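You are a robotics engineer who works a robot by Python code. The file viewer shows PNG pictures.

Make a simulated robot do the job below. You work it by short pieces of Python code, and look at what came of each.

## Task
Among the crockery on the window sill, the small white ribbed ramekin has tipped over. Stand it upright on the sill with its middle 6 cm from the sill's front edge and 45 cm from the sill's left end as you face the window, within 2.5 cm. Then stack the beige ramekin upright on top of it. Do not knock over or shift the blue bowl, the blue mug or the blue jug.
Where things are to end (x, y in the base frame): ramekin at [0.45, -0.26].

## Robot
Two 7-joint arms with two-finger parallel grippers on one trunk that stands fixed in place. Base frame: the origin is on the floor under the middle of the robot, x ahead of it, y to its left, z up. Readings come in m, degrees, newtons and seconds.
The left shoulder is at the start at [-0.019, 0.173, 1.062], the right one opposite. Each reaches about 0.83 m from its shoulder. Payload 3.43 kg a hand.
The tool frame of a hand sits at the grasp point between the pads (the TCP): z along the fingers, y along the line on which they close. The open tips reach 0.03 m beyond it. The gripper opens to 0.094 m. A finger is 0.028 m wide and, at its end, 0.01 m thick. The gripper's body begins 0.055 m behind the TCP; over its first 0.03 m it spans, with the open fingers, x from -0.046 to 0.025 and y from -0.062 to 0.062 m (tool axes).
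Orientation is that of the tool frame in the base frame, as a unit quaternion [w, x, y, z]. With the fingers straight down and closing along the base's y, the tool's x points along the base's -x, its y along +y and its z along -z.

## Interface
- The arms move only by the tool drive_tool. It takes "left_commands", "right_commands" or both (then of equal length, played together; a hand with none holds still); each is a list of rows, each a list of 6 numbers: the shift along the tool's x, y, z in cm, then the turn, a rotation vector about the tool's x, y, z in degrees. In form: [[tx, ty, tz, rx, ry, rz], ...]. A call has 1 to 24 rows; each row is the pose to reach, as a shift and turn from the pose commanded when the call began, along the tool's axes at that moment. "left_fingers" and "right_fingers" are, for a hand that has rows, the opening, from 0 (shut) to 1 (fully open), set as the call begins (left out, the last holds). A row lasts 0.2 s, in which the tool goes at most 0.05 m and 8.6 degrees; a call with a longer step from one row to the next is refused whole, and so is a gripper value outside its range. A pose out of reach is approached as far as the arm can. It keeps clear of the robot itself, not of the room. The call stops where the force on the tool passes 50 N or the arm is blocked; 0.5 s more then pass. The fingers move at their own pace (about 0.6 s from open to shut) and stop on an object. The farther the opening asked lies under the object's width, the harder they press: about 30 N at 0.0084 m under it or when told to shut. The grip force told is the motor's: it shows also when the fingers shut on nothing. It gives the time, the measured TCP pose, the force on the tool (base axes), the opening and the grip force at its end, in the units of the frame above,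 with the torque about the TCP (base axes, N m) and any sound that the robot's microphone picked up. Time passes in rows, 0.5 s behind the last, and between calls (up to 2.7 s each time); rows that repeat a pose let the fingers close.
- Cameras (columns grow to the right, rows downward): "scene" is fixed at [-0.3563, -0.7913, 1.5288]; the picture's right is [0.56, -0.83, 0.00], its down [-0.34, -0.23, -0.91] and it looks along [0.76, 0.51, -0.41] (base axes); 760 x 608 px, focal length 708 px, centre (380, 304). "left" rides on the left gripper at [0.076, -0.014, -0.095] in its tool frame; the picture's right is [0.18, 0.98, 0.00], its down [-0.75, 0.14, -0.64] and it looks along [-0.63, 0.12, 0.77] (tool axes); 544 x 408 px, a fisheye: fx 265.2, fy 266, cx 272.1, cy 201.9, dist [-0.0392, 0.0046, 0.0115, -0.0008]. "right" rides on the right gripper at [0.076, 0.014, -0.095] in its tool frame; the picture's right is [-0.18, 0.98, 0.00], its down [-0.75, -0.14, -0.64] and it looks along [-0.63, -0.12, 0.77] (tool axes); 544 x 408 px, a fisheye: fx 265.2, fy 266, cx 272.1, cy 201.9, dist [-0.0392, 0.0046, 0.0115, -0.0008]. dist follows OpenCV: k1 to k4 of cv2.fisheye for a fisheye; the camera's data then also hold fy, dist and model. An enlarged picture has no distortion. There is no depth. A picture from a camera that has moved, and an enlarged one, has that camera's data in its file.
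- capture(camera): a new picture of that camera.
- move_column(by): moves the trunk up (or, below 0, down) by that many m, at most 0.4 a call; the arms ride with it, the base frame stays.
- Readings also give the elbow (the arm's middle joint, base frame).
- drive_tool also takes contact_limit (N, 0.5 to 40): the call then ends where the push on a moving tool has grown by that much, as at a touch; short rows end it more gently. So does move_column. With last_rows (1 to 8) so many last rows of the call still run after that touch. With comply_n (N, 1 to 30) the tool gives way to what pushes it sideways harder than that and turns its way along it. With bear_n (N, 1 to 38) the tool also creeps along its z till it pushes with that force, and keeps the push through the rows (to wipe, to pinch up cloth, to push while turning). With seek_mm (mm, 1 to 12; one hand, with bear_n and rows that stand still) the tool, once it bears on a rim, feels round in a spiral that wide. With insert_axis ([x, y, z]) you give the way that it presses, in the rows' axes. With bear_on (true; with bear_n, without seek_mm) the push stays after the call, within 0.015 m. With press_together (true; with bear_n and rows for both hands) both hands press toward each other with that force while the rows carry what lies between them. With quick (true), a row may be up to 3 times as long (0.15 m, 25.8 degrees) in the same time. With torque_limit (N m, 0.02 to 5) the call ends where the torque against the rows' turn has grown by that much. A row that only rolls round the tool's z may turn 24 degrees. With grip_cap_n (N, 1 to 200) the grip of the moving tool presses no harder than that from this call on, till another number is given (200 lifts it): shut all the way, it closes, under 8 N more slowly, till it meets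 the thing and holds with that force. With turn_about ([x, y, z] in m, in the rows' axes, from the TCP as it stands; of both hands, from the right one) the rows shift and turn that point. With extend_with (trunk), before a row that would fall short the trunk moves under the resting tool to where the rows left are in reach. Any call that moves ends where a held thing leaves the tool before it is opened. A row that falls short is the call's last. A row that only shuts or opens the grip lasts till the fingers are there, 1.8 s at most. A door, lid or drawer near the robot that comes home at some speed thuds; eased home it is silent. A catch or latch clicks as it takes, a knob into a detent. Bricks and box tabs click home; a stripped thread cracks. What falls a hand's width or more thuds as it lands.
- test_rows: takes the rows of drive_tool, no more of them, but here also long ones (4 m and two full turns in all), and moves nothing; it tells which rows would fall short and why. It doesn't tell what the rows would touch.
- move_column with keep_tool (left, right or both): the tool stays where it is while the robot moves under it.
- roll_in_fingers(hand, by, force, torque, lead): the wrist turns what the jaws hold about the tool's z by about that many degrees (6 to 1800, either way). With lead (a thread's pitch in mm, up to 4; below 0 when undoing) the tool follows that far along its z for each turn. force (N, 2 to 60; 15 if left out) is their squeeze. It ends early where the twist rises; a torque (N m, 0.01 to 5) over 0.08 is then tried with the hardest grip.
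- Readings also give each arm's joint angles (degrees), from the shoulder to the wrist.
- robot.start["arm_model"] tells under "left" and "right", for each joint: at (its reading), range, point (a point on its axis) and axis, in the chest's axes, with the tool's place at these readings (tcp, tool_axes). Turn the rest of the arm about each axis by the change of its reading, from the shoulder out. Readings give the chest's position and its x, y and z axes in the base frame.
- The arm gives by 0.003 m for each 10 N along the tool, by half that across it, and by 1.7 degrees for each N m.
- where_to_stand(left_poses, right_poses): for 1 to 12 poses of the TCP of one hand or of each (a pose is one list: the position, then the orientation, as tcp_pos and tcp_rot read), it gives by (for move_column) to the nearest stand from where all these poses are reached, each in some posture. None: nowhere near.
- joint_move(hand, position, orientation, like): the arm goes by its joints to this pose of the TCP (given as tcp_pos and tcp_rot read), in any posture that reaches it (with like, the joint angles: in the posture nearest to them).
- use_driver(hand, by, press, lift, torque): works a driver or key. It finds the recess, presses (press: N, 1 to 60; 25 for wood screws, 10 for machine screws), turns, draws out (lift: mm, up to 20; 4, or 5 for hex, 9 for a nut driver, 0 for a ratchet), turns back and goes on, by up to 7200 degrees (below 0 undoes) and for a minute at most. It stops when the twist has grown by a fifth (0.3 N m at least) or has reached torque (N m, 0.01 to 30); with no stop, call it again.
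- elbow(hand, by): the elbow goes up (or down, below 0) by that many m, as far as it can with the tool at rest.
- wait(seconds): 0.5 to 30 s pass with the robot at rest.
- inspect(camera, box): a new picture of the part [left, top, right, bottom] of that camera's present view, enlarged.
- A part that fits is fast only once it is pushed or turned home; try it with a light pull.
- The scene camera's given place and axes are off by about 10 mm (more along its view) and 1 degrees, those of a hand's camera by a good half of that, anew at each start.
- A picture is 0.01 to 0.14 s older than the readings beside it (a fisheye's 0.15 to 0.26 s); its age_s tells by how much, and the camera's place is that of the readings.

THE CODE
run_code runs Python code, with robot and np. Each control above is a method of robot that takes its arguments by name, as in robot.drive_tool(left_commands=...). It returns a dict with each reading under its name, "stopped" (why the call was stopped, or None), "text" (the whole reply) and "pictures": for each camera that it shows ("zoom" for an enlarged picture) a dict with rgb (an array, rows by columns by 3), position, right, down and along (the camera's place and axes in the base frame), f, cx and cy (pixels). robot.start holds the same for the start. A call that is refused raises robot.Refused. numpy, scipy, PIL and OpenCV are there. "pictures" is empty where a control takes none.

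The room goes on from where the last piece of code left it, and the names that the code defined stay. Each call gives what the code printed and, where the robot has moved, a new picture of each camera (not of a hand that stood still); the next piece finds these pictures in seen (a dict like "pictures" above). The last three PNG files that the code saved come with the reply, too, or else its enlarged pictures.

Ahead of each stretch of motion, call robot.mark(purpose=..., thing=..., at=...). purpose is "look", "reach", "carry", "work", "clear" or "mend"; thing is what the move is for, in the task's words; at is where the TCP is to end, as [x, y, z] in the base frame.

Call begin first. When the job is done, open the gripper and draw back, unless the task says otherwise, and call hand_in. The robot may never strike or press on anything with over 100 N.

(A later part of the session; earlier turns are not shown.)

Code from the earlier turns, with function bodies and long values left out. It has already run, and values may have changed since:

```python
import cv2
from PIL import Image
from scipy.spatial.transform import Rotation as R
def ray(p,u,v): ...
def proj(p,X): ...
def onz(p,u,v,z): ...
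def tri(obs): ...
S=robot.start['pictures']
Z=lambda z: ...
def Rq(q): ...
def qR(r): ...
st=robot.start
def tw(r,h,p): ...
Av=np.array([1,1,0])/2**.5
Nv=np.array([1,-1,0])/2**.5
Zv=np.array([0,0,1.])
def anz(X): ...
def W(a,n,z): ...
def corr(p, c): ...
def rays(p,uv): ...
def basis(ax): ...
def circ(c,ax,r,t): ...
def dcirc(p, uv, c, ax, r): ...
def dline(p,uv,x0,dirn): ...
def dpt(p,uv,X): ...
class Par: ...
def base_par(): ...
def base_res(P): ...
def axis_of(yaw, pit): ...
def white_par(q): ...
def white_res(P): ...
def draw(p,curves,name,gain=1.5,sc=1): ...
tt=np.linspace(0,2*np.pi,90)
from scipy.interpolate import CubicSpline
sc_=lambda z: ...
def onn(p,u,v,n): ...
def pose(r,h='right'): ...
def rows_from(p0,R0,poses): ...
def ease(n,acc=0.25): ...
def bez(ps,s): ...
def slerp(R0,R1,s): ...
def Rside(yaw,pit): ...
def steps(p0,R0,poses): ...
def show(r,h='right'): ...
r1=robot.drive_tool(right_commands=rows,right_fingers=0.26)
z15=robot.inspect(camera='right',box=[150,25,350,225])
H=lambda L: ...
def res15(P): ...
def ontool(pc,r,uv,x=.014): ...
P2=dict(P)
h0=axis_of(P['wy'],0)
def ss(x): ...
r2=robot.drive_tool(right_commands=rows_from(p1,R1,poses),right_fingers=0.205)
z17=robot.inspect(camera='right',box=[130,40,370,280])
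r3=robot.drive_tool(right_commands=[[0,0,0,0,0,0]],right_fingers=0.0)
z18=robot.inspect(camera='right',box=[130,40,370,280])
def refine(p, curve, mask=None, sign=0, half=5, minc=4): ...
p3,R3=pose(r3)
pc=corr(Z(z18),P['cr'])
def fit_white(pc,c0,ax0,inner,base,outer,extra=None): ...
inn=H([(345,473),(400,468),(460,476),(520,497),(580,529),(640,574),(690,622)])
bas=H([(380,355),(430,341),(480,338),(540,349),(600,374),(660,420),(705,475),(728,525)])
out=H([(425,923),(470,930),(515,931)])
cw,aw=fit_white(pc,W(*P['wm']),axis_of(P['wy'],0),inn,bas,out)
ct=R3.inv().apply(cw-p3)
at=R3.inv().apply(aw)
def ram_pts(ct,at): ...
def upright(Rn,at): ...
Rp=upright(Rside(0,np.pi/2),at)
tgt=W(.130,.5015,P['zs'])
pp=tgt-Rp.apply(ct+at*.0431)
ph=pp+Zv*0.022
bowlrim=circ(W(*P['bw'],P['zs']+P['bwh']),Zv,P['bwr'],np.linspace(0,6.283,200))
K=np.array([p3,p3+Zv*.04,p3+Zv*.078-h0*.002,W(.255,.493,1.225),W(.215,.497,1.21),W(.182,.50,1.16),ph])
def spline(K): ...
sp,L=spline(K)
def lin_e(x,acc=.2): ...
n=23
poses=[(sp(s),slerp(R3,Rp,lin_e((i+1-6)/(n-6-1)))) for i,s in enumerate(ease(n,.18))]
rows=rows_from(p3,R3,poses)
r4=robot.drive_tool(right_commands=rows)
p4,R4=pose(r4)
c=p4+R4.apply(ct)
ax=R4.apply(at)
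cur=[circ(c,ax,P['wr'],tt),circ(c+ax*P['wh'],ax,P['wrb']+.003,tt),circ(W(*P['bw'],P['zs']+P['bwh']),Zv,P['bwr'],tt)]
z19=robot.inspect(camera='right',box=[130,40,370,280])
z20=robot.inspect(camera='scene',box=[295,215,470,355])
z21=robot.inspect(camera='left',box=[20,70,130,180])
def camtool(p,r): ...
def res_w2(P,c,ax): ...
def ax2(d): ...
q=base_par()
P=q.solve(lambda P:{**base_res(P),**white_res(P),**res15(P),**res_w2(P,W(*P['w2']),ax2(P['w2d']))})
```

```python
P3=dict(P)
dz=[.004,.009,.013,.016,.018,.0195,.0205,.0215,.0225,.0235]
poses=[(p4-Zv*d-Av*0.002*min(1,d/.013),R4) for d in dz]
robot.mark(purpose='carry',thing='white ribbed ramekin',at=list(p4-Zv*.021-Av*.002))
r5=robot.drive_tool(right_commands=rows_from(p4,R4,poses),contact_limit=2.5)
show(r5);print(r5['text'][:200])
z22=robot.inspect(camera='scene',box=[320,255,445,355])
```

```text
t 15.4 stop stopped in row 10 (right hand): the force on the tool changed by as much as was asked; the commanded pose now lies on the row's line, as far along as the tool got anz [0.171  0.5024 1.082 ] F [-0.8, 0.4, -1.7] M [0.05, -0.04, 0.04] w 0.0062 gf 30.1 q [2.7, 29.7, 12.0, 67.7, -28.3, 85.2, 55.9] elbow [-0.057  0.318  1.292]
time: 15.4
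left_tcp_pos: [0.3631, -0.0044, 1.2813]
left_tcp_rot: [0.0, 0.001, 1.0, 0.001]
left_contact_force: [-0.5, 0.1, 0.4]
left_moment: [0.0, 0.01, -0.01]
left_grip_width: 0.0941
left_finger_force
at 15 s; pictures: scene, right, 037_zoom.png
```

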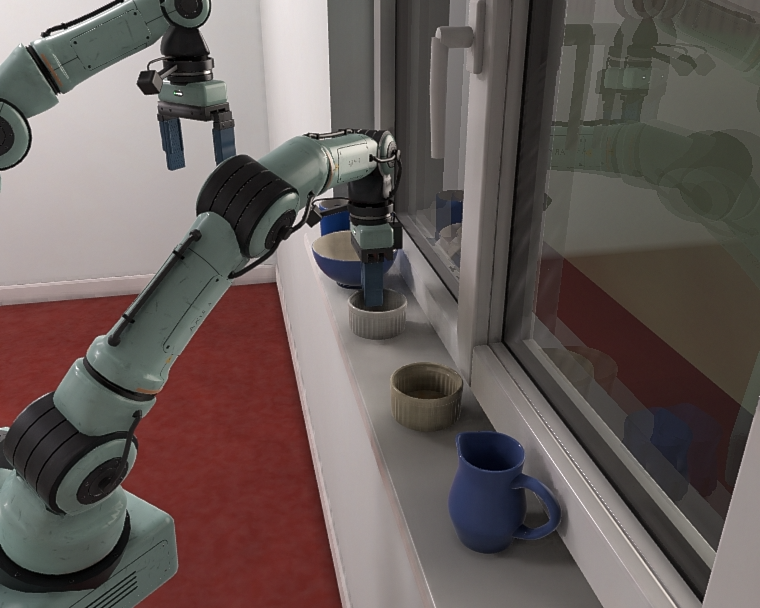

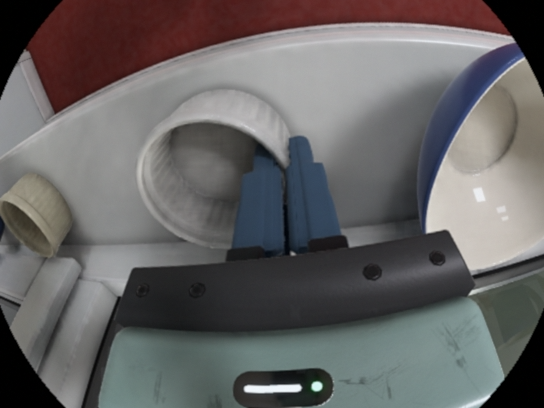

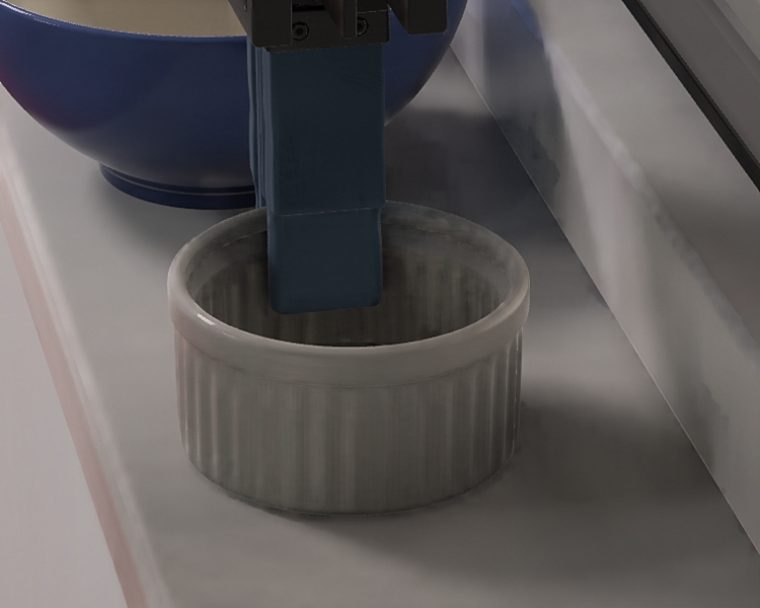

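```python
z23=robot.inspect(camera='scene',box=[280,105,480,265])
p5,R5=pose(r5)
ps=corr(Z(z23),P['cs'])
wr=p5+R5.apply([0,0,-.205]); v=wr-ps['position'];v/=np.linalg.norm(v)
draw(ps,[circ(wr,v,.045,tt),wr[None]],'a.png',gain=1.3)
z24=robot.inspect(camera='right',box=[0,160,130,290])
c=W(*P['bg'],P['zs']+P['bgh'])
curb=[circ(c,Zv,P['bgr'],tt),circ(W(*P['bg'],P['zs']+.003),Zv,P['bgrb']+.003,tt),np.array([W(a,.563,1.127) for a in np.linspace(-.3,-.122,40)]),np.array([W(-.122,.563,z) for z in np.linspace(1.07,1.3,40)]),np.array([W(-.059,.563,z) for z in np.linspace(1.07,1.3,40)])]
draw(corr(Z(z24),P['cr']),curb,'b.png',gain=1.3,sc=2)
```

```text
at 15 s; pictures: a.png, b.png
```

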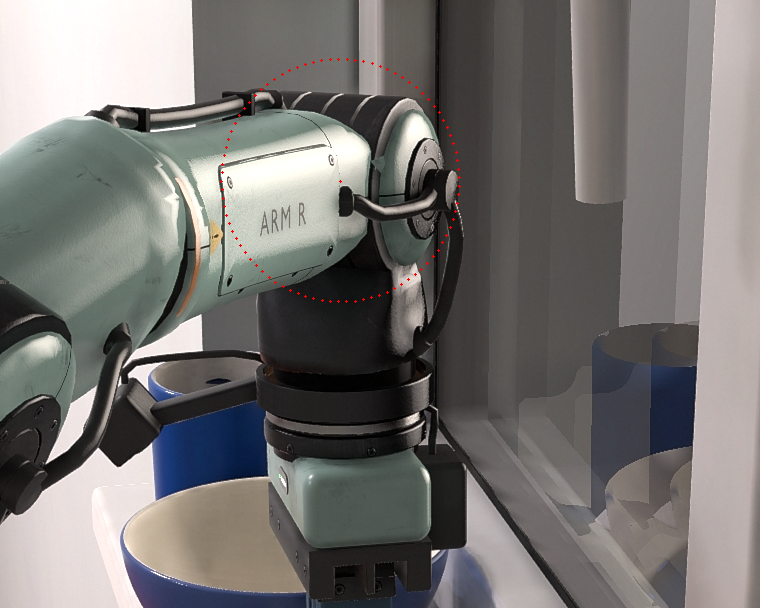

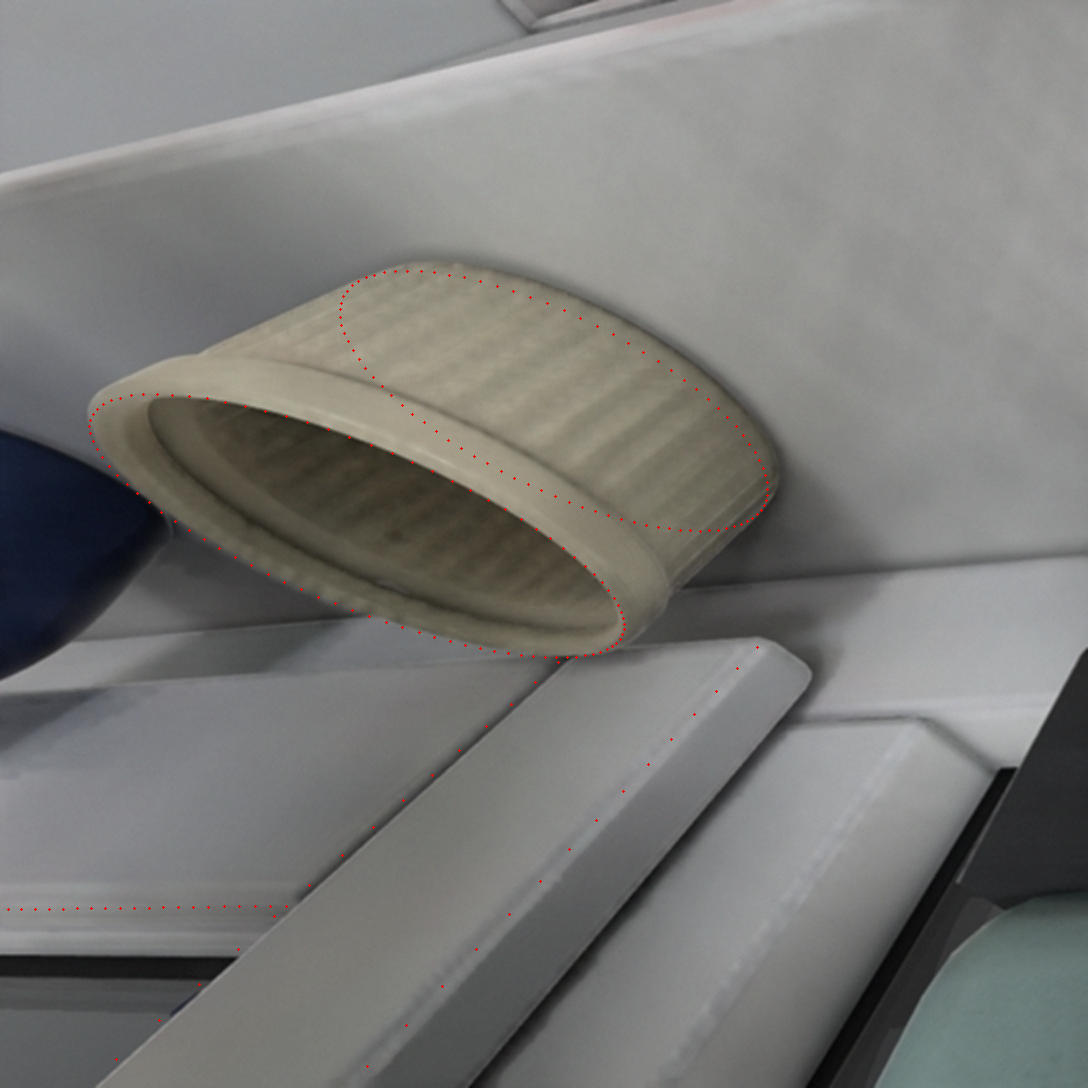

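```python
import itertools
phi=np.radians(50)
def Rtop(phi,lean,out=3.0): return Rside(-phi,np.radians(90+out))*R.from_rotvec([0,-np.radians(lean),0])
box=np.array(list(itertools.product((-.046,.025),(-.062,.062),(-.053,-.10))))
def clr(p,Rr):
    w=anz(p+Rr.apply([0,0,-.205]));dh=max(np.hypot(w[0]-P['hd'][0],w[1]-P['hd'][1])-.011,0);dv=max(1.343-w[2],0)
    return 'handle %.3f frame %.3f'%(np.hypot(dh,dv)-.048,.563-((p+Rr.apply(box))@Nv).max())
Rb=Rtop(phi,10);Rbp=Rtop(phi,17)
rimpt=W(*P['bg'],P['zs']+P['bgh']+P['bgt'])+axis_of(-phi,0)*0.0408
pb=rimpt-Rb.apply([0,0,.005])
tipb=pb+Rb.apply([0,0,.03])
pbp=tipb+Zv*.043-Rbp.apply([0,0,.03])
print(anz(pb),anz(pbp),clr(pb,Rb),clr(pbp,Rbp))
up=p5-R5.apply([0,0,.040])
K=np.array([p5,p5-R5.apply([0,0,.02]),up,W(.15,.498,1.143),W(.04,.48,1.15),W(-.055,.474,1.14),pbp])
sp,L=spline(K);n=16
poses=[(sp(s),slerp(R5,Rbp,lin_e((i+1-4)/(n-4-2)))) for i,s in enumerate(ease(n,.3))]
print(steps(p5,R5,poses))
for p,Rr in poses: print(anz(p).round(3),clr(p,Rr))
print(robot.test_rows(right_commands=rows_from(p5,R5,poses+[(pb,Rb)]))['text'])
```

```text
[-0.07888713  0.48235843  1.08076706] [-0.08164433  0.48010329  1.12291314] handle 0.038 frame 0.012 handle 0.038 frame 0.020
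(np.float64(0.029), np.float64(6.72))
[0.171 0.502 1.085] handle 0.220 frame 0.014
[0.171 0.502 1.093] handle 0.219 frame 0.014
[0.173 0.502 1.108] handle 0.218 frame 0.014
[0.171 0.502 1.127] handle 0.215 frame 0.015
[0.149 0.498 1.143] handle 0.193 frame 0.018
[0.122 0.493 1.151] handle 0.164 frame 0.020
[0.095 0.489 1.153] handle 0.136 frame 0.021
[0.068 0.484 1.152] handle 0.108 frame 0.022
[0.04 0.48 1.15] handle 0.082 frame 0.023
[0.011 0.476 1.15 ] handle 0.060 frame 0.025
[-0.017  0.473  1.149] handle 0.043 frame 0.027
[-0.042  0.473  1.145] handle 0.036 frame 0.027
[-0.06   0.475  1.137] handle 0.035 frame 0.025
[-0.072  0.478  1.13 ] handle 0.037 frame 0.022
[-0.079  0.479  1.125] handle 0.038 frame 0.020
[-0.082  0.48   1.123] handle 0.038 frame 0.020
every row is in reach
at 15 s; pictures: scene
```

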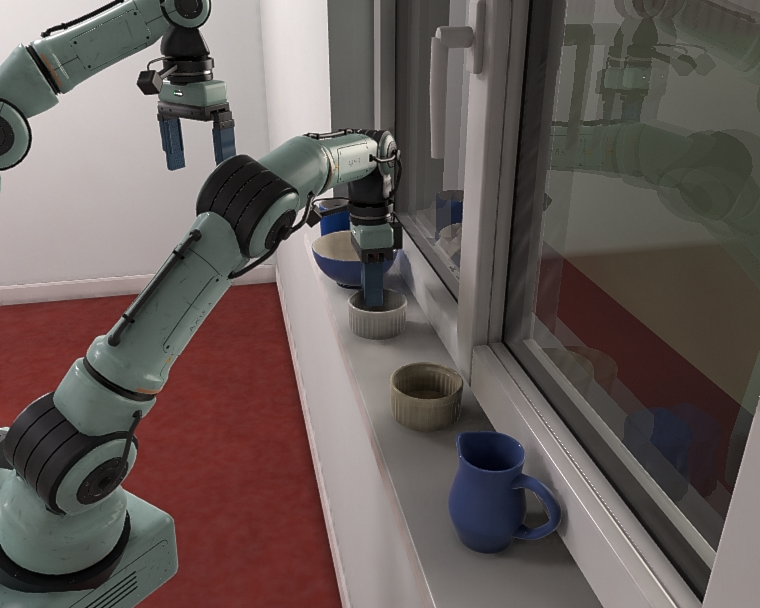

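```python
robot.mark(purpose='clear',thing='white ribbed ramekin',at=list(up))
r6=robot.drive_tool(right_commands=[[0,0,0,0,0,0]],right_fingers=0.28)
show(r6)
assert r6['right_grip_width']>0.02
robot.mark(purpose='reach',thing='beige ramekin',at=list(pb))
r7=robot.drive_tool(right_commands=rows_from(p5,R5,poses))
show(r7);print(r7['text'][-250:])
z25=robot.inspect(camera='right',box=[130,20,370,260])
draw(corr(Z(z25),P['cr']),curb[:2],'a.png',gain=1.2,sc=2)
c=W(.1325,.5035,P['zs']+P['wh']+.003)
curw=[circ(c,Zv,P['wr'],tt),circ(c-Zv*P['wh'],Zv,P['wrb']+.003,tt)]
z26=robot.inspect(camera='scene',box=[320,255,445,355])
Image.fromarray(np.clip(Z(z26)['rgb']*1.6,0,255).astype(np.uint8)).save('b.png')
z27=robot.inspect(camera='left',box=[55,100,125,170])
Image.fromarray(Z(z27)['rgb']).save('c.png')
```

```text
t 16.7 stop None anz [0.1701 0.502  1.0819] F [-0.2, 0.3, -0.6] M [0.01, 0.02, -0.04] w 0.0264 gf 0.0 q [2.7, 29.7, 12.0, 67.9, -28.3, 85.0, 55.9] elbow [-0.057  0.318  1.292]
t 20.5 stop None anz [-0.0815  0.4819  1.1217] F [-0.1, 0.6, -0.5] M [-0.01, -0.01, -0.02] w 0.0264 gf 0.1 q [16.6, -15.1, -7.9, 109.7, -13.1, 57.5, -29.7] elbow [-0.23   0.159  1.367]
.0497, -0.2752, 1.3669]
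right joints allow a turn about the tool's z of: [260.0, -190.0]
trunk travel left (down, up): [-0.335, 0.0]
chest position: [-0.0486, -0.0009, 1.0632]
chest axes: [[0.9977, 0.0, -0.068], [0.0, 1.0, 0.0], [0.068, 0.0, 0.9977]]
at 20 s; pictures: scene, right, a.png, b.png, c.png
```

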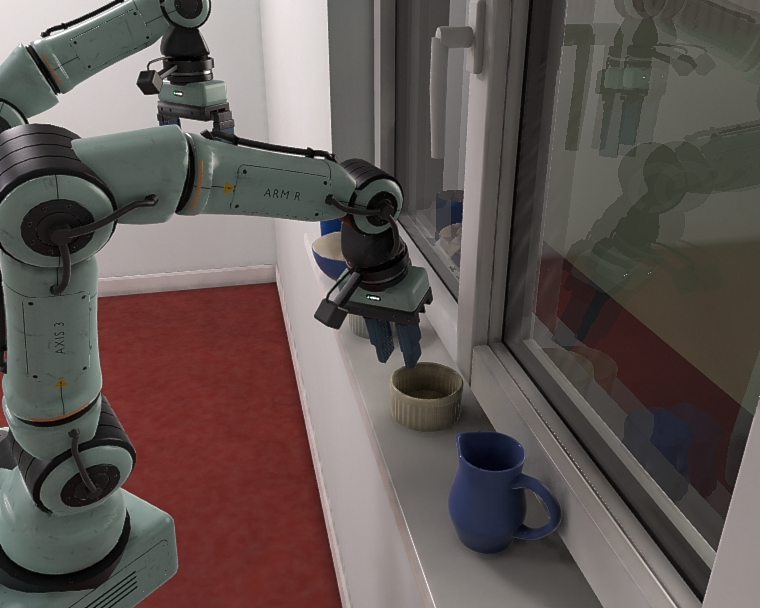

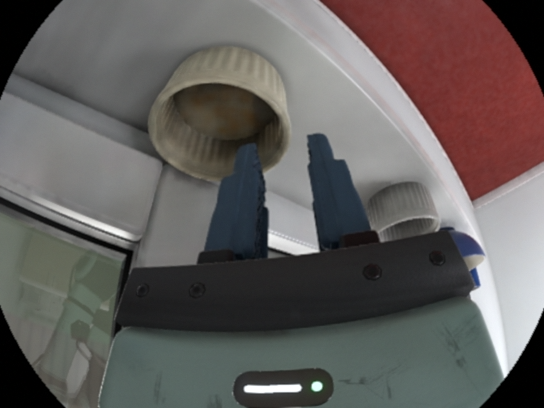

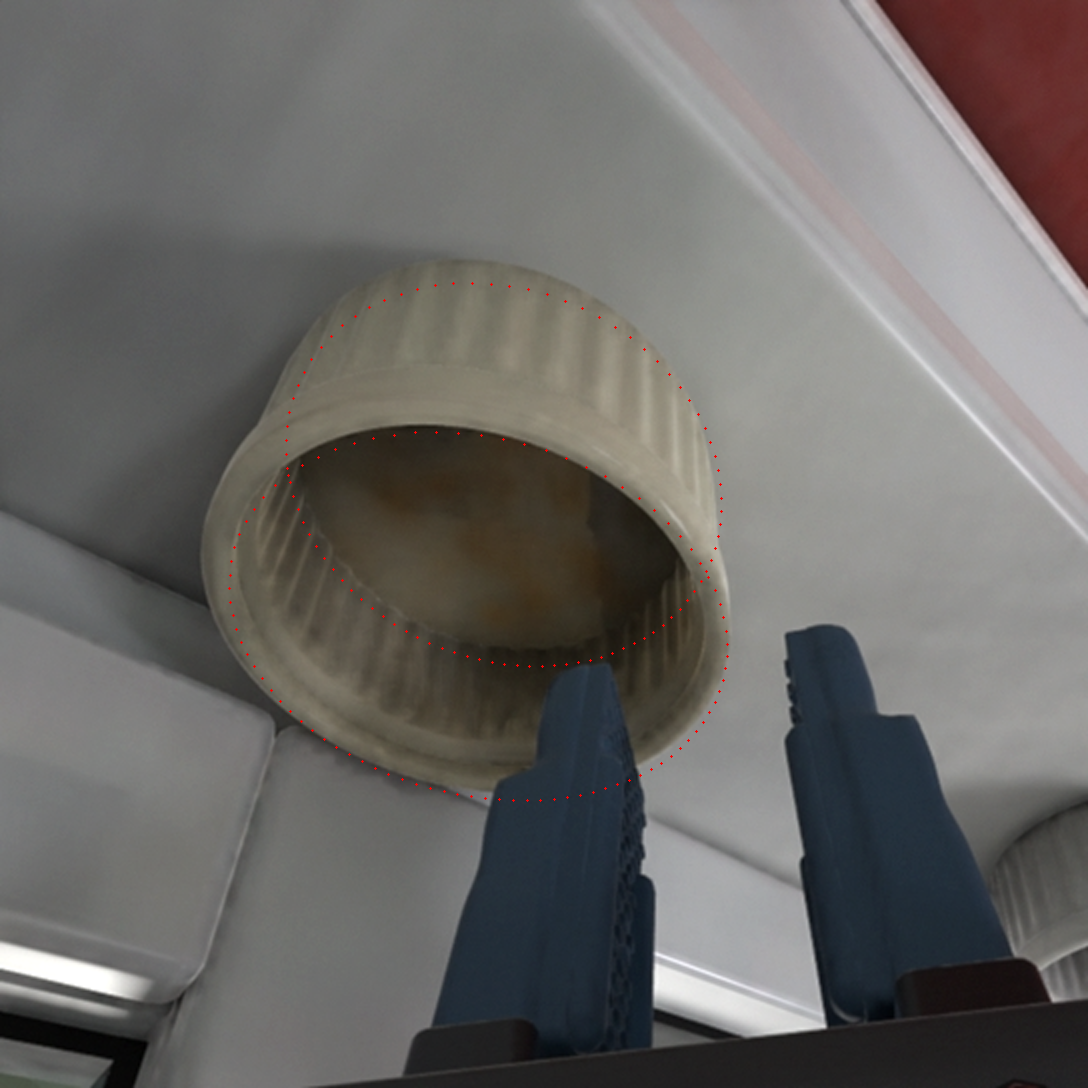

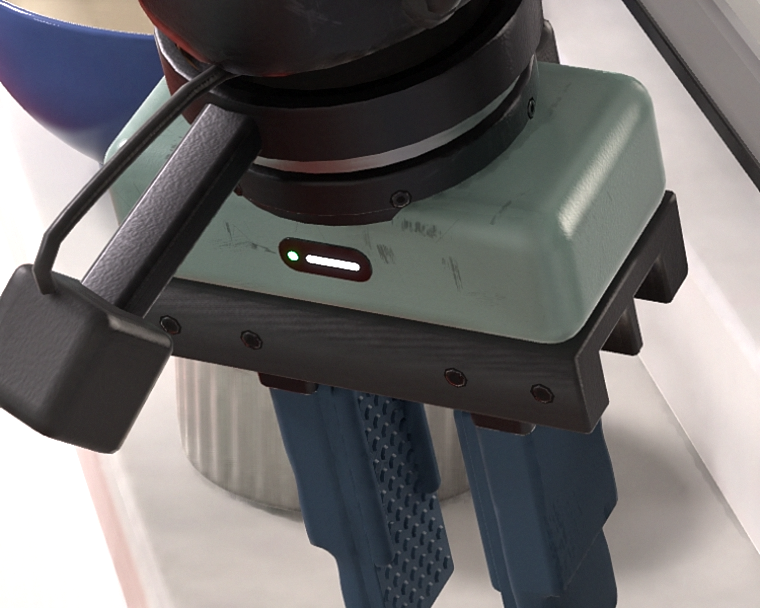

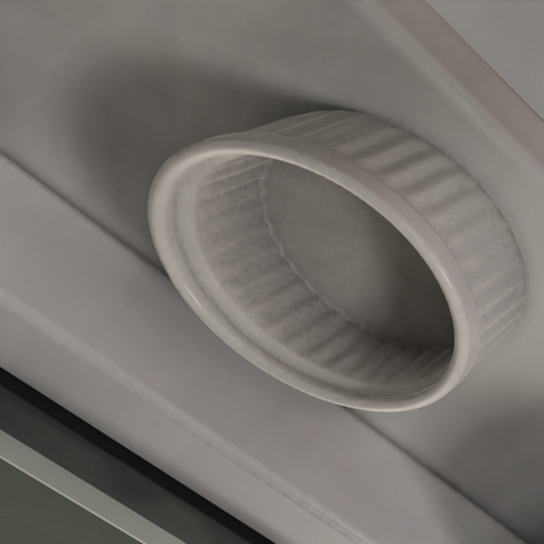

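```python
def handcam(p,r):
    c0=corr(S['right'],P3['cr']);p0,R0=pose(st);p1,R1=pose(r);T=R1*R0.inv()
    q=dict(p);q['position']=p1+T.apply(c0['position']-p0)
    for k in('right','down','along'): q[k]=T.apply(c0[k])
    return q
print(camtool(Z(z25),r7)[0])
pr=handcam(Z(z25),r7)
q=Par();q.add('c',[*P['bg'],P['zs']+P['bgh']],[.005,.005,.002]);q.add('r',P['bgr'],.0005);q.add('t',.0022,.0005);q.add('ti',.003,.0005);q.add('rb',.04,.001);q.add('h',.041,.001)
def f(Q):
    c=W(*Q['c'])
    return {'o':(dcirc(pr,H([(212,500),(201,555),(212,615),(250,676),(310,732),(380,770),(450,789),(650,760),(695,722),(724,670),(732,615)]),c,Zv,Q['r'])-Q['t'])/.0004,
    'i':(dcirc(pr,H([(310,450),(370,429),(440,424),(510,436),(580,464),(640,508),(680,555)]),c,Zv,Q['r'])+Q['ti'])/.0004,
    'b':(dcirc(pr,H([(350,293),(400,268),(460,258),(520,266),(580,290),(640,336),(690,400)]),c-Zv*Q['h'],Zv,Q['rb'])-.003)/.0004}
QB=q.solve(f)
z28=robot.inspect(camera='scene',box=[350,325,487,435])
tips=np.array([tw(r7,'right',[x,y,.03]) for x in(-.0133,.0133) for y in(-.0132,.0132)])
draw(corr(Z(z28),P['cs']),[circ(W(*QB['c']),Zv,QB['r'],tt),tips],'a.png',gain=1.6)
```

```text
[ 0.0775  0.014  -0.0915]
c [-0.1068  0.5148  1.0734] +- [0.0004 0.001  0.0012]
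r 0.0427 +- 0.0004
t 0.0022 +- 0.0004
ti 0.0027 +- 0.0003
rb 0.0395 +- 0.0006
h 0.041 +- 0.0009
{'o': 0.4, 'i': 0.3, 'b': 0.5}
at 20 s; pictures: a.png
```

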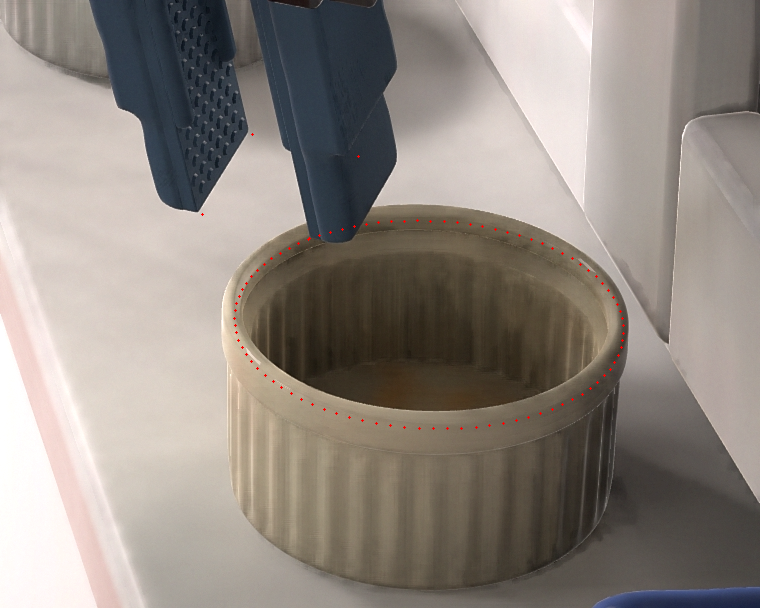

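```python
p7,R7=pose(r7)
rimpt=W(*QB['c'])+Zv*.0022+axis_of(-phi,0)*0.0405
pb=rimpt-Zv*.011-Rb.apply([0,0,.017])
tip7=p7+R7.apply([0,0,.03]);tipb=pb+Rb.apply([0,0,.03])
poses=[]
for s in ease(7,.3):
    Rr=slerp(R7,Rb,s);poses.append((tip7+(tipb-tip7)*np.array([ss(s/.5),ss(s/.5),s])-Rr.apply([0,0,.03]),Rr))
print([clr(*x) for x in poses])
robot.mark(purpose='reach',thing='beige ramekin',at=list(pb))
r8=robot.drive_tool(right_commands=rows_from(p7,R7,poses));show(r8);print(anz(pb))
assert r8['stopped'] is None and np.linalg.norm(r8['right_contact_force'])<2.5
z29=robot.inspect(camera='right',box=[110,40,350,280])
r9=robot.drive_tool(right_commands=[[0,0,0,0,0,0]],right_fingers=0.0);show(r9)
z30=robot.inspect(camera='right',box=[110,40,350,280])
z31=robot.inspect(camera='scene',box=[350,325,487,435])
Image.fromarray(Z(z29)['rgb']).save('a.png')
Image.fromarray(Z(z30)['rgb']).resize((1088,1088),Image.BICUBIC).save('b.png')
draw(corr(Z(z31),P['cs']),[circ(W(*QB['c']),Zv,QB['r'],tt)],'c.png',gain=1.6)
```

```text
['handle 0.036 frame 0.017', 'handle 0.036 frame 0.017', 'handle 0.037 frame 0.017', 'handle 0.037 frame 0.016', 'handle 0.037 frame 0.015', 'handle 0.038 frame 0.014', 'handle 0.039 frame 0.014']
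t 22.2 stop None anz [-0.0826  0.4807  1.0822] F [-0.1, 0.1, -0.2] M [-0.03, -0.01, 0.04] w 0.0264 gf 0.0 q [17.9, -10.4, -7.0, 111.7, -17.3, 56.9, -26.1] elbow [-0.217  0.184  1.368]
[-0.08247999  0.48121222  1.08133895]
t 22.8 stop None anz [-0.0824  0.4807  1.0821] F [0.2, 0.0, -0.3] M [0.08, 0.0, -0.02] w 0.0082 gf 30.2 q [17.9, -10.3, -7.1, 111.6, -17.2, 57.0, -26.2] elbow [-0.217  0.184  1.368]
at 23 s; pictures: scene, right, a.png, b.png, c.png
```

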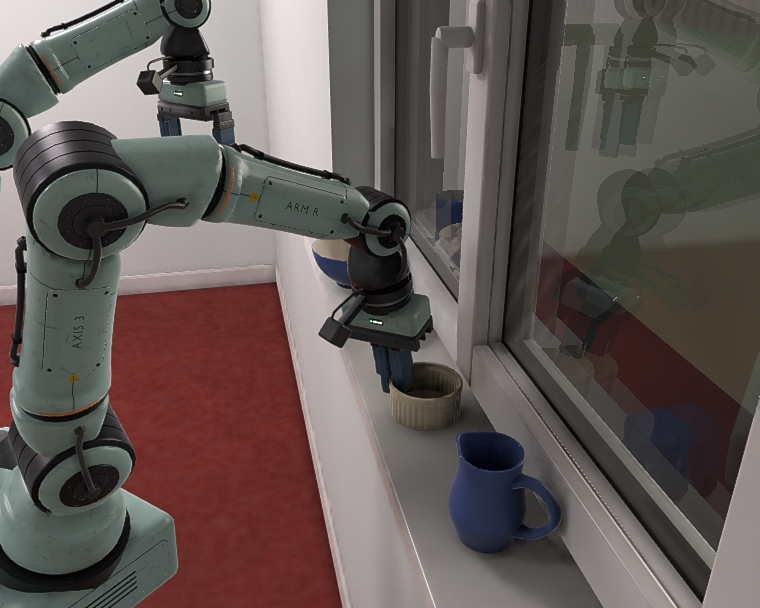

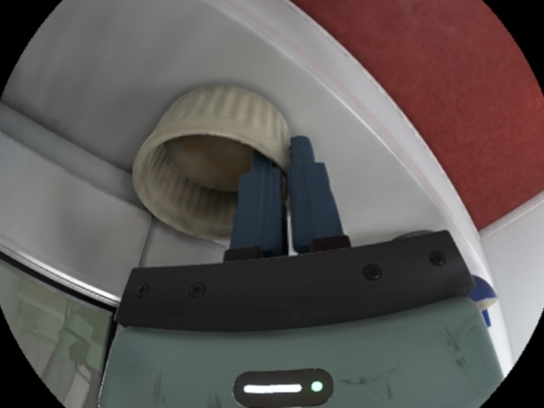

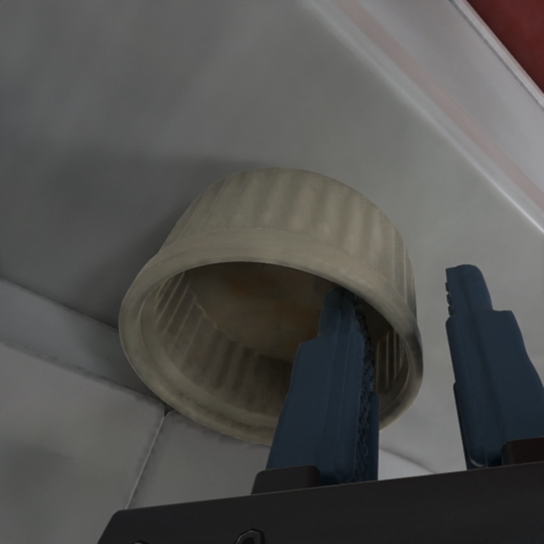

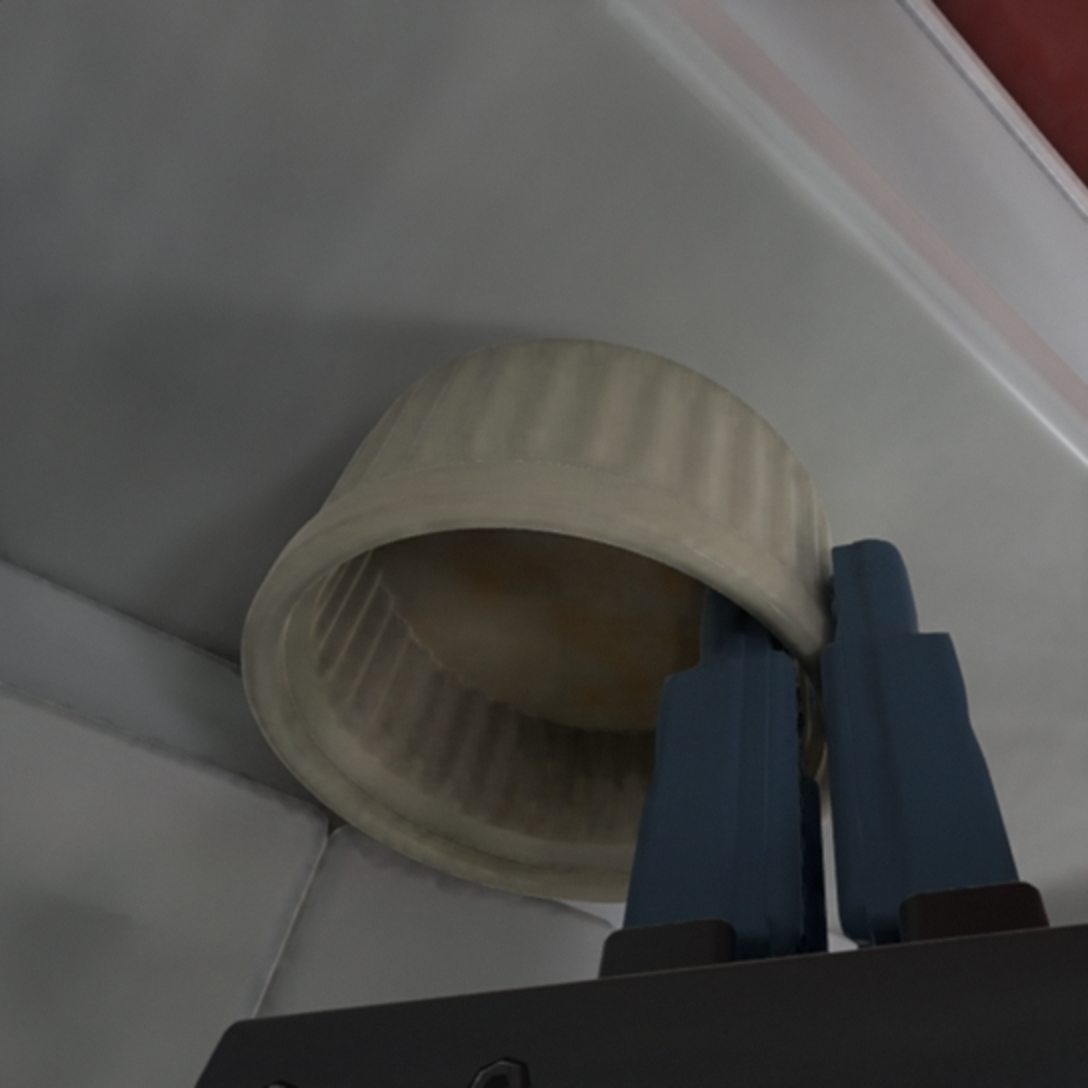

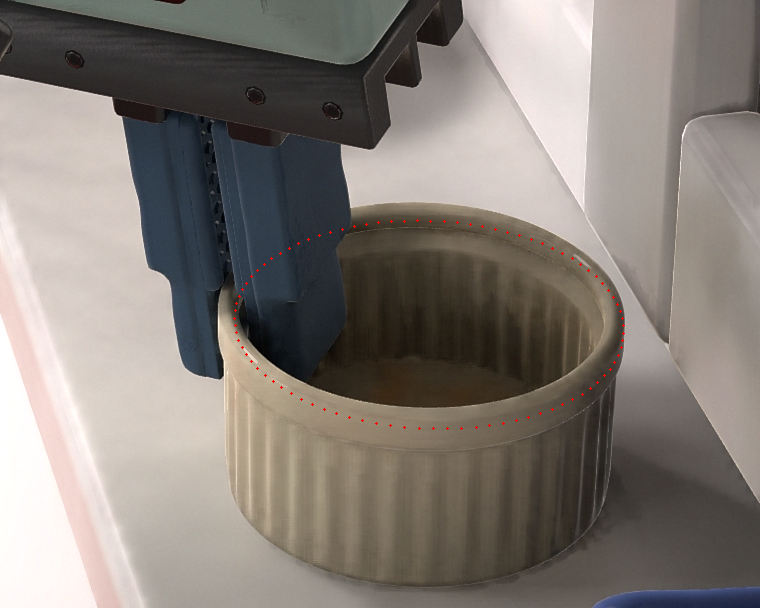

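```python
pl=corr(Z(z27),P['cl']);ps=corr(Z(z22),P['cs'])
q=Par();q.add('c',[.1325,.5035,1.0735],[.005,.005,.002])
def fw(Q):
    c=W(*Q['c']);cb=c-Zv*P['wh']
    return {'lo':(dcirc(pl,[(160,170),(148,210),(160,260),(195,313),(250,363),(320,399),(380,412),(430,403)],c,Zv,P['wr'])-P['wt'])/.0004,
    'li':(dcirc(pl,[(250,155),(300,166),(350,191),(400,233),(435,280),(453,325)],c,Zv,P['wr'])+P['wti'])/.0004,
    'lb':(dcirc(pl,[(340,111),(390,121),(440,151),(485,193),(515,240),(526,285)],cb,Zv,P['wrb'])-.003)/.0004,
    'so':(dcirc(ps,[(167,280),(185,245),(220,221),(420,205),(480,226),(518,255),(531,285)],c,Zv,P['wr'])-P['wt'])/.0004,
    'si':(dcirc(ps,[(220,320),(280,341),(350,347),(420,340),(480,318)],c,Zv,P['wr'])+P['wti'])/.0004}
QW=q.solve(fw)
p9,R9=pose(r9)
cb0=W(*QB['c'])+axis_of(-phi,0)*.001
pst=p9+(W(*QW['c'])-cb0)*[1,1,0]+Zv*.046
phv=pst+Zv*.012
a9=anz(p9);ah=anz(phv)
K=np.array([p9,W(a9[0]+.006,a9[1]-.006,a9[2]+.012),W(a9[0]+.04,a9[1]-.015,a9[2]+.036),W(a9[0]+.11,a9[1]-.016,a9[2]+.066),W(ah[0]-.05,ah[1]-.002,ah[2]+.014),phv])
sp,L=spline(K);n=13
poses=[(sp(s),R9) for s in ease(n,.35)]
for p,Rr in poses: print(anz(p).round(3),clr(p,Rr),anz(p-p9+cb0-Zv*.044).round(3))
robot.mark(purpose='carry',thing='beige ramekin',at=list(pst))
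r10=robot.drive_tool(right_commands=rows_from(p9,R9,poses));show(r10);print(ah)
z32=robot.inspect(camera='right',box=[110,20,350,260])
z33=robot.inspect(camera='scene',box=[315,243,440,343])
z34=robot.inspect(camera='left',box=[45,100,130,185])
Image.fromarray(np.clip(Z(z32)['rgb']*1.3,0,255).astype(np.uint8)).resize((1088,1088),Image.BICUBIC).save('a.png')
Image.fromarray(np.clip(Z(z33)['rgb']*1.6,0,255).astype(np.uint8)).save('b.png')
Image.fromarray(np.clip(Z(z34)['rgb']*1.3,0,255).astype(np.uint8)).save('c.png')
```

```text
c [0.132  0.5027 1.073 ] +- [0.0002 0.0002 0.0002]
{'lo': 0.6, 'li': 0.6, 'lb': 0.7, 'so': 1.0, 'si': 0.5}
[-0.081  0.479  1.085] handle 0.038 frame 0.016 [-0.105  0.513  1.032]
[-0.077  0.475  1.093] handle 0.035 frame 0.020 [-0.101  0.508  1.041]
[-0.066  0.47   1.105] handle 0.034 frame 0.025 [-0.09   0.503  1.052]
[-0.045  0.466  1.117] handle 0.036 frame 0.029 [-0.068  0.499  1.064]
[-0.017  0.464  1.131] handle 0.046 frame 0.031 [-0.041  0.497  1.078]
[0.011 0.464 1.143] handle 0.062 frame 0.031 [-0.012  0.498  1.09 ]
[0.041 0.465 1.152] handle 0.083 frame 0.030 [0.018 0.498 1.099]
[0.072 0.466 1.156] handle 0.108 frame 0.029 [0.049 0.5   1.103]
[0.103 0.467 1.155] handle 0.134 frame 0.028 [0.079 0.501 1.102]
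[0.126 0.468 1.15 ] handle 0.155 frame 0.027 [0.103 0.502 1.097]
[0.143 0.469 1.145] handle 0.170 frame 0.026 [0.119 0.502 1.092]
[0.152 0.469 1.141] handle 0.179 frame 0.026 [0.129 0.503 1.089]
[0.156 0.469 1.14 ] handle 0.182 frame 0.025 [0.132 0.503 1.087]
t 25.9 stop None anz [0.1567 0.4708 1.1392] F [0.3, 0.0, -1.5] M [0.06, 0.02, -0.01] w 0.0082 gf 29.4 q [1.7, 14.2, 14.0, 83.1, -28.6, 74.3, 9.5] elbow [-0.111  0.274  1.342]
[0.15569516 0.46936583 1.1401    ]
at 26 s; pictures: scene, right, a.png, b.png, c.png
```

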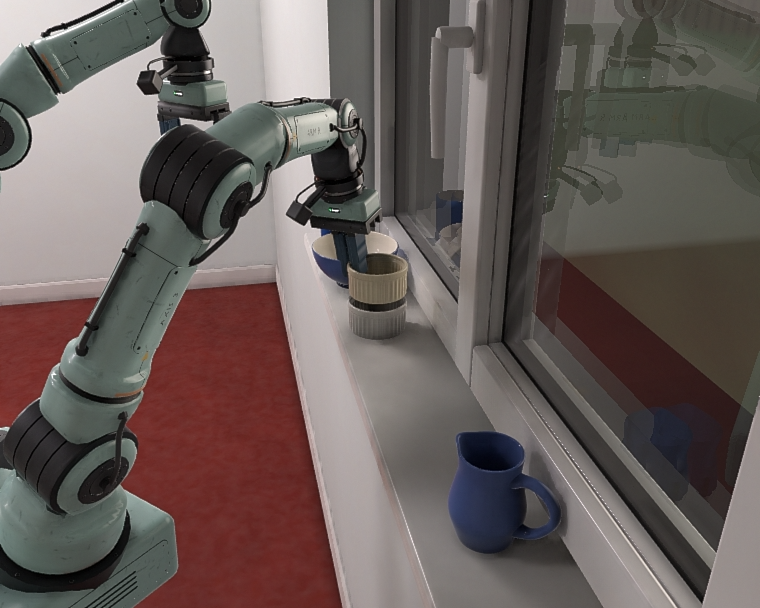

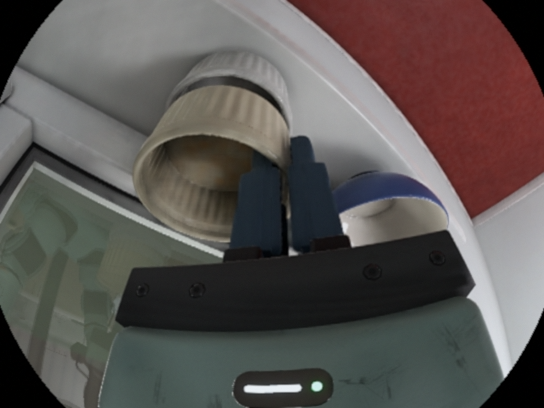

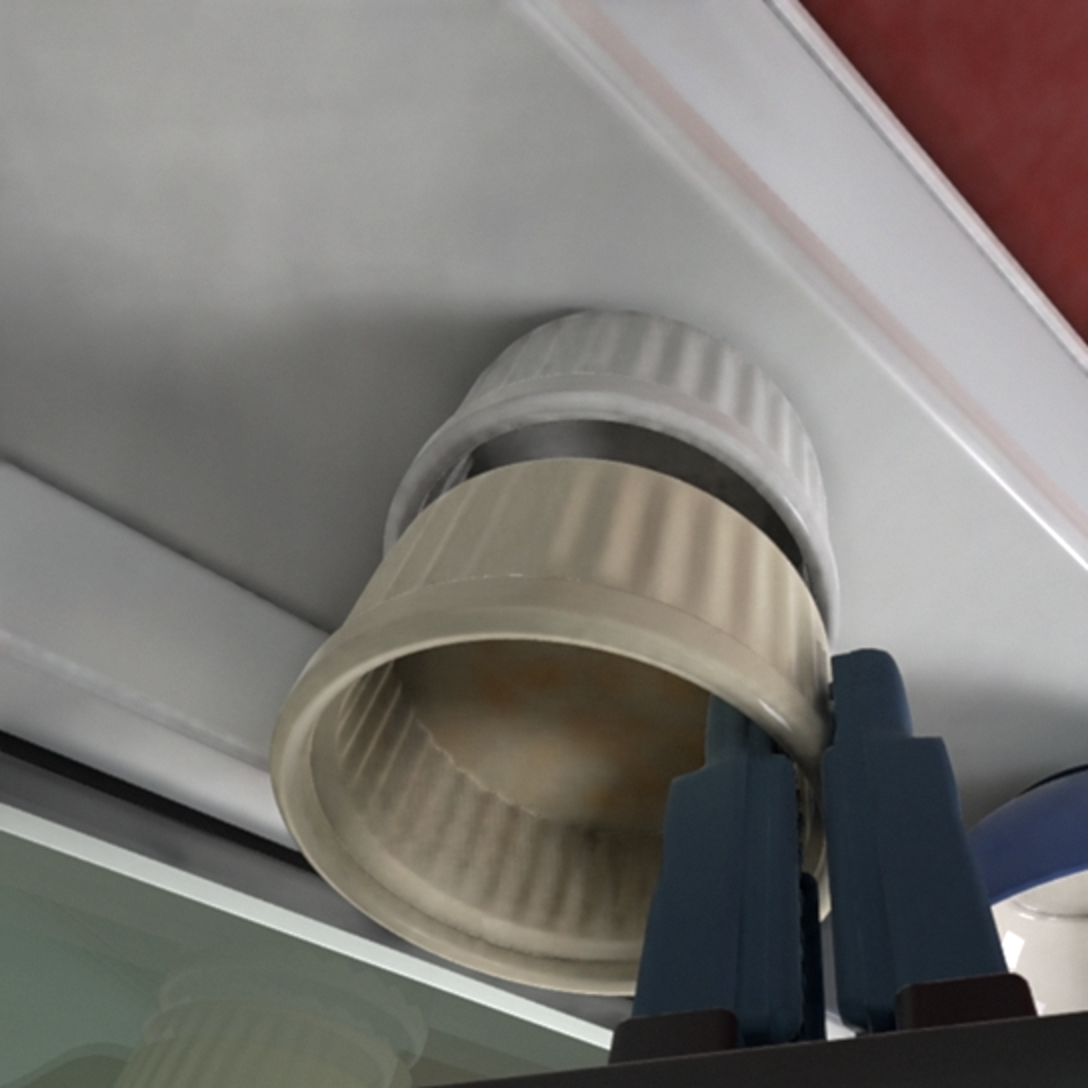

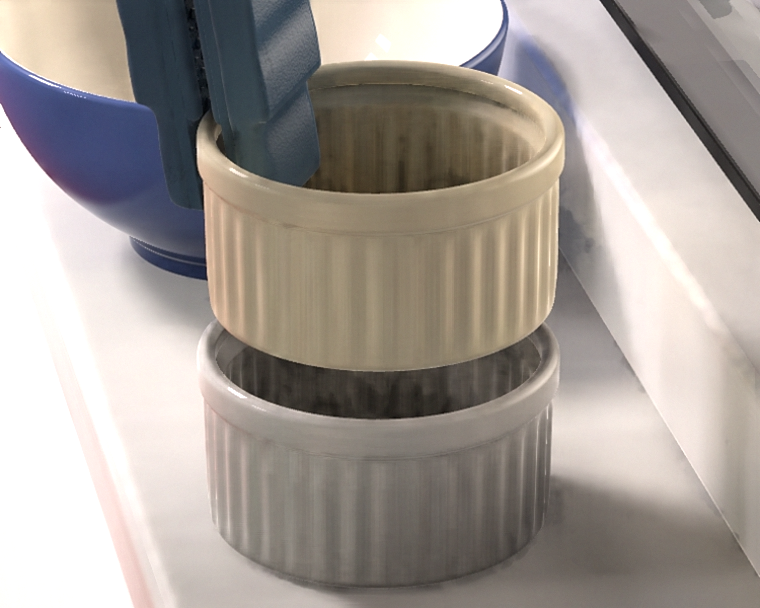

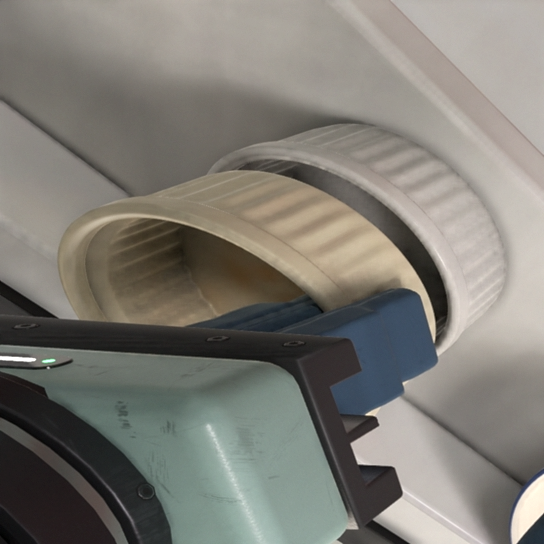

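```python
pr=handcam(Z(z32),r10);ps=corr(Z(z33),P['cs']);pl=corr(Z(z34),P['cl'])
q=Par();q.add('w',QW['c'],.001);q.add('b',[.132,.503,1.09],.01);q.add('d',[0,0],.05)
for k in('or','os','ol'): q.add(k,np.zeros(3),.0015)
q.add('rb',.0397,.0005);q.add('h',.041,.0007)
def sh(p,o): p=dict(p);p['position']=p['position']+o;return p
def f(Q):
    a,b,c_=sh(pr,Q['or']),sh(ps,Q['os']),sh(pl,Q['ol'])
    w=W(*Q['w']);wb=w-Zv*P['wh'];bb=W(*Q['b']);ax=ax2(Q['d']);bt=bb-ax*Q['h'];o={}
    o['r_wi']=dcirc(a,H([(490,440),(540,422),(590,420),(650,429),(710,455),(760,497),(793,542)]),w,Zv,P['wr'])+P['wti']
    o['r_wo']=dcirc(a,H([(384,540),(393,500),(840,615)]),w,Zv,P['wr'])-P['wt']
    o['r_wb']=dcirc(a,H([(520,340),(570,315),(620,310),(680,322),(740,354),(790,405)]),wb,Zv,P['wrb'])-.003
    o['r_bb']=dcirc(a,H([(430,504),(470,478),(520,462),(580,457),(640,466),(700,490),(760,530),(805,585)]),bb,ax,Q['rb'])-.003
    o['r_bi']=dcirc(a,H([(400,657),(460,642),(530,639),(600,649),(670,673),(730,707)]),bt,ax,.0427)+.0027
    o['r_bo']=dcirc(a,H([(280,712),(270,770),(285,825),(330,885),(400,938),(480,973),(560,991),(620,996)]),bt,ax,.0427)-.0022
    o['s_wi']=dcirc(b,[(250,392),(310,413),(380,419),(450,412),(510,391)],w,Zv,P['wr'])+P['wti']
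    o['s_wo']=dcirc(b,[(197,355),(561,355)],w,Zv,P['wr'])-P['wt']
    o['s_bb']=dcirc(b,[(220,323),(260,350),(320,367),(380,371),(440,367),(500,349),(540,325)],bb,ax,Q['rb'])-.003
    o['s_bi']=dcirc(b,[(250,171),(310,188),(380,194),(450,187),(510,169)],bt,ax,.0427)+.0027
    o['s_bo']=dcirc(b,[(196,135),(340,62),(400,61),(470,69),(530,92),(566,137)],bt,ax,.0427)-.0022
    o['l_wi']=dcirc(c_,[(280,160),(330,172),(380,202),(420,245),(443,285)],w,Zv,P['wr'])+P['wti']
    o['l_wb']=dcirc(c_,[(360,123),(410,140),(455,173),(490,215),(507,262)],wb,Zv,P['wrb'])-.003
    o['l_bb']=dcirc(c_,[(240,170),(290,178),(340,201),(385,237),(420,280)],bb,ax,Q['rb'])-.003
    o['l_bi']=dcirc(c_,[(150,218),(200,230),(250,254),(300,292)],bt,ax,.0427)+.0027
    o['l_bo']=dcirc(c_,[(57,262),(68,302)],bt,ax,.0427)-.0022
    return {k:v/.0004 for k,v in o.items()}
QS=q.solve(f);print(QS['b']-QS['w'],np.degrees(QS['d']))
```

```text
w [0.1319 0.5029 1.0732] +- [0.0007 0.0007 0.0007]
b [0.1336 0.5038 1.0899] +- [0.0008 0.0008 0.0007]
d [0.0001 0.0048] +- [0.0038 0.0041]
or [-0.0008  0.0007  0.0003] +- [0.0007 0.0007 0.0007]
os [-0.0001  0.0001  0.0001] +- [0.0011 0.0009 0.0008]
ol [ 0.0007 -0.0006 -0.0008] +- [0.0008 0.0009 0.0009]
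rb 0.0397 +- 0.0003
h 0.0413 +- 0.0003
{'r_wi': 0.4, 'r_wo': 0.1, 'r_wb': 0.4, 'r_bb': 0.2, 'r_bi': 0.3, 'r_bo': 0.3, 's_wi': 0.3, 's_wo': 0.1, 's_bb': 0.3, 's_bi': 0.3, 's_bo': 0.5, 'l_wi': 0.6, 'l_wb': 1.1, 'l_bb': 0.3, 'l_bi': 0.5, 'l_bo': 0.1}
[0.00167915 0.00094092 0.01666964] [0.00476998 0.27281019]
at 26 s; pictures: none, as the robot has not moved
```

```python
z32b=robot.inspect(camera='right',box=[110,20,350,260])
z33b=robot.inspect(camera='scene',box=[315,243,440,343])
z34b=robot.inspect(camera='left',box=[45,100,130,185])
def shift(a,b,box):
    l,t,r,bo=box
    A=cv2.cvtColor(Z(a)['rgb'],cv2.COLOR_RGB2GRAY).astype(np.float32);B=cv2.cvtColor(Z(b)['rgb'],cv2.COLOR_RGB2GRAY).astype(np.float32)
    M=np.array([[1,0,l],[0,1,t]],np.float32)
    cc,M=cv2.findTransformECC(A[t:bo,l:r],B,M,cv2.MOTION_TRANSLATION)
    return round(cc,3),(M[:,2]-[l,t]).round(2)
print('right white',shift(z32,z32b,(230,145,400,212)),'scene beige',shift(z33,z33b,(330,120,545,330)),'left beige',shift(z34,z34b,(70,205,330,290)),'left white',shift(z34,z34b,(400,120,520,215)))
Image.fromarray(Z(z33b)['rgb']).save('a.png')
```

```text
right white (0.999, array([ 0.04, -0.12])) scene beige (1.0, array([-0.03, -0.  ])) left beige (1.0, array([-0.  , -0.02])) left white (0.999, array([0.02, 0.01]))
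at 26 s; pictures: a.png
```

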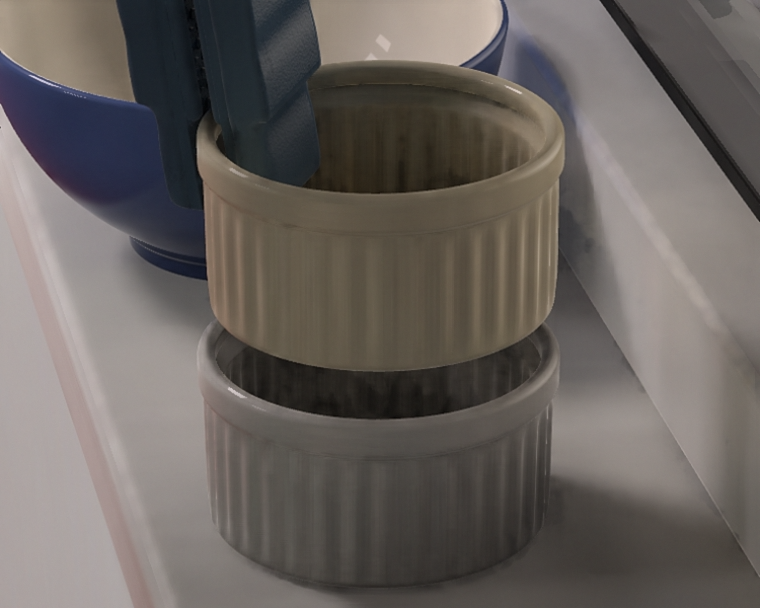

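```python
p10,R10=pose(r10)
dz=[.003,.006,.0085,.0105,.012,.013,.014,.015,.016,.017,.018,.019,.020]
cor=W(-.0017,-.0009,0)
poses=[(p10-Zv*d+cor*min(1,d/.006),R10) for d in dz]
robot.mark(purpose='carry',thing='beige ramekin',at=list(p10-Zv*.013+cor))
r11=robot.drive_tool(right_commands=rows_from(p10,R10,poses),contact_limit=3.0)
show(r11)
z35=robot.inspect(camera='right',box=[110,20,350,260])
z36=robot.inspect(camera='scene',box=[315,243,440,343])
z37=robot.inspect(camera='left',box=[45,100,130,185])
Image.fromarray(np.clip(Z(z35)['rgb']*1.3,0,255).astype(np.uint8)).resize((1088,1088),Image.BICUBIC).save('a.png')
Image.fromarray(np.clip(Z(z36)['rgb']*1.6,0,255).astype(np.uint8)).save('b.png')
Image.fromarray(np.clip(Z(z37)['rgb']*1.3,0,255).astype(np.uint8)).save('c.png')
```

```text
t 28.0 stop stopped in row 8 (right hand): the force on the tool changed by as much as was asked; the commanded pose now lies on the row's line, as far along as the tool got anz [0.1537 0.4696 1.1279] F [1.0, 0.2, -3.3] M [0.11, -0.01, -0.01] w 0.0082 gf 30.0 q [2.2, 13.8, 13.6, 85.7, -28.5, 72.2, 9.8] elbow [-0.118  0.27   1.342]
at 28 s; pictures: scene, right, a.png, b.png, c.png
```

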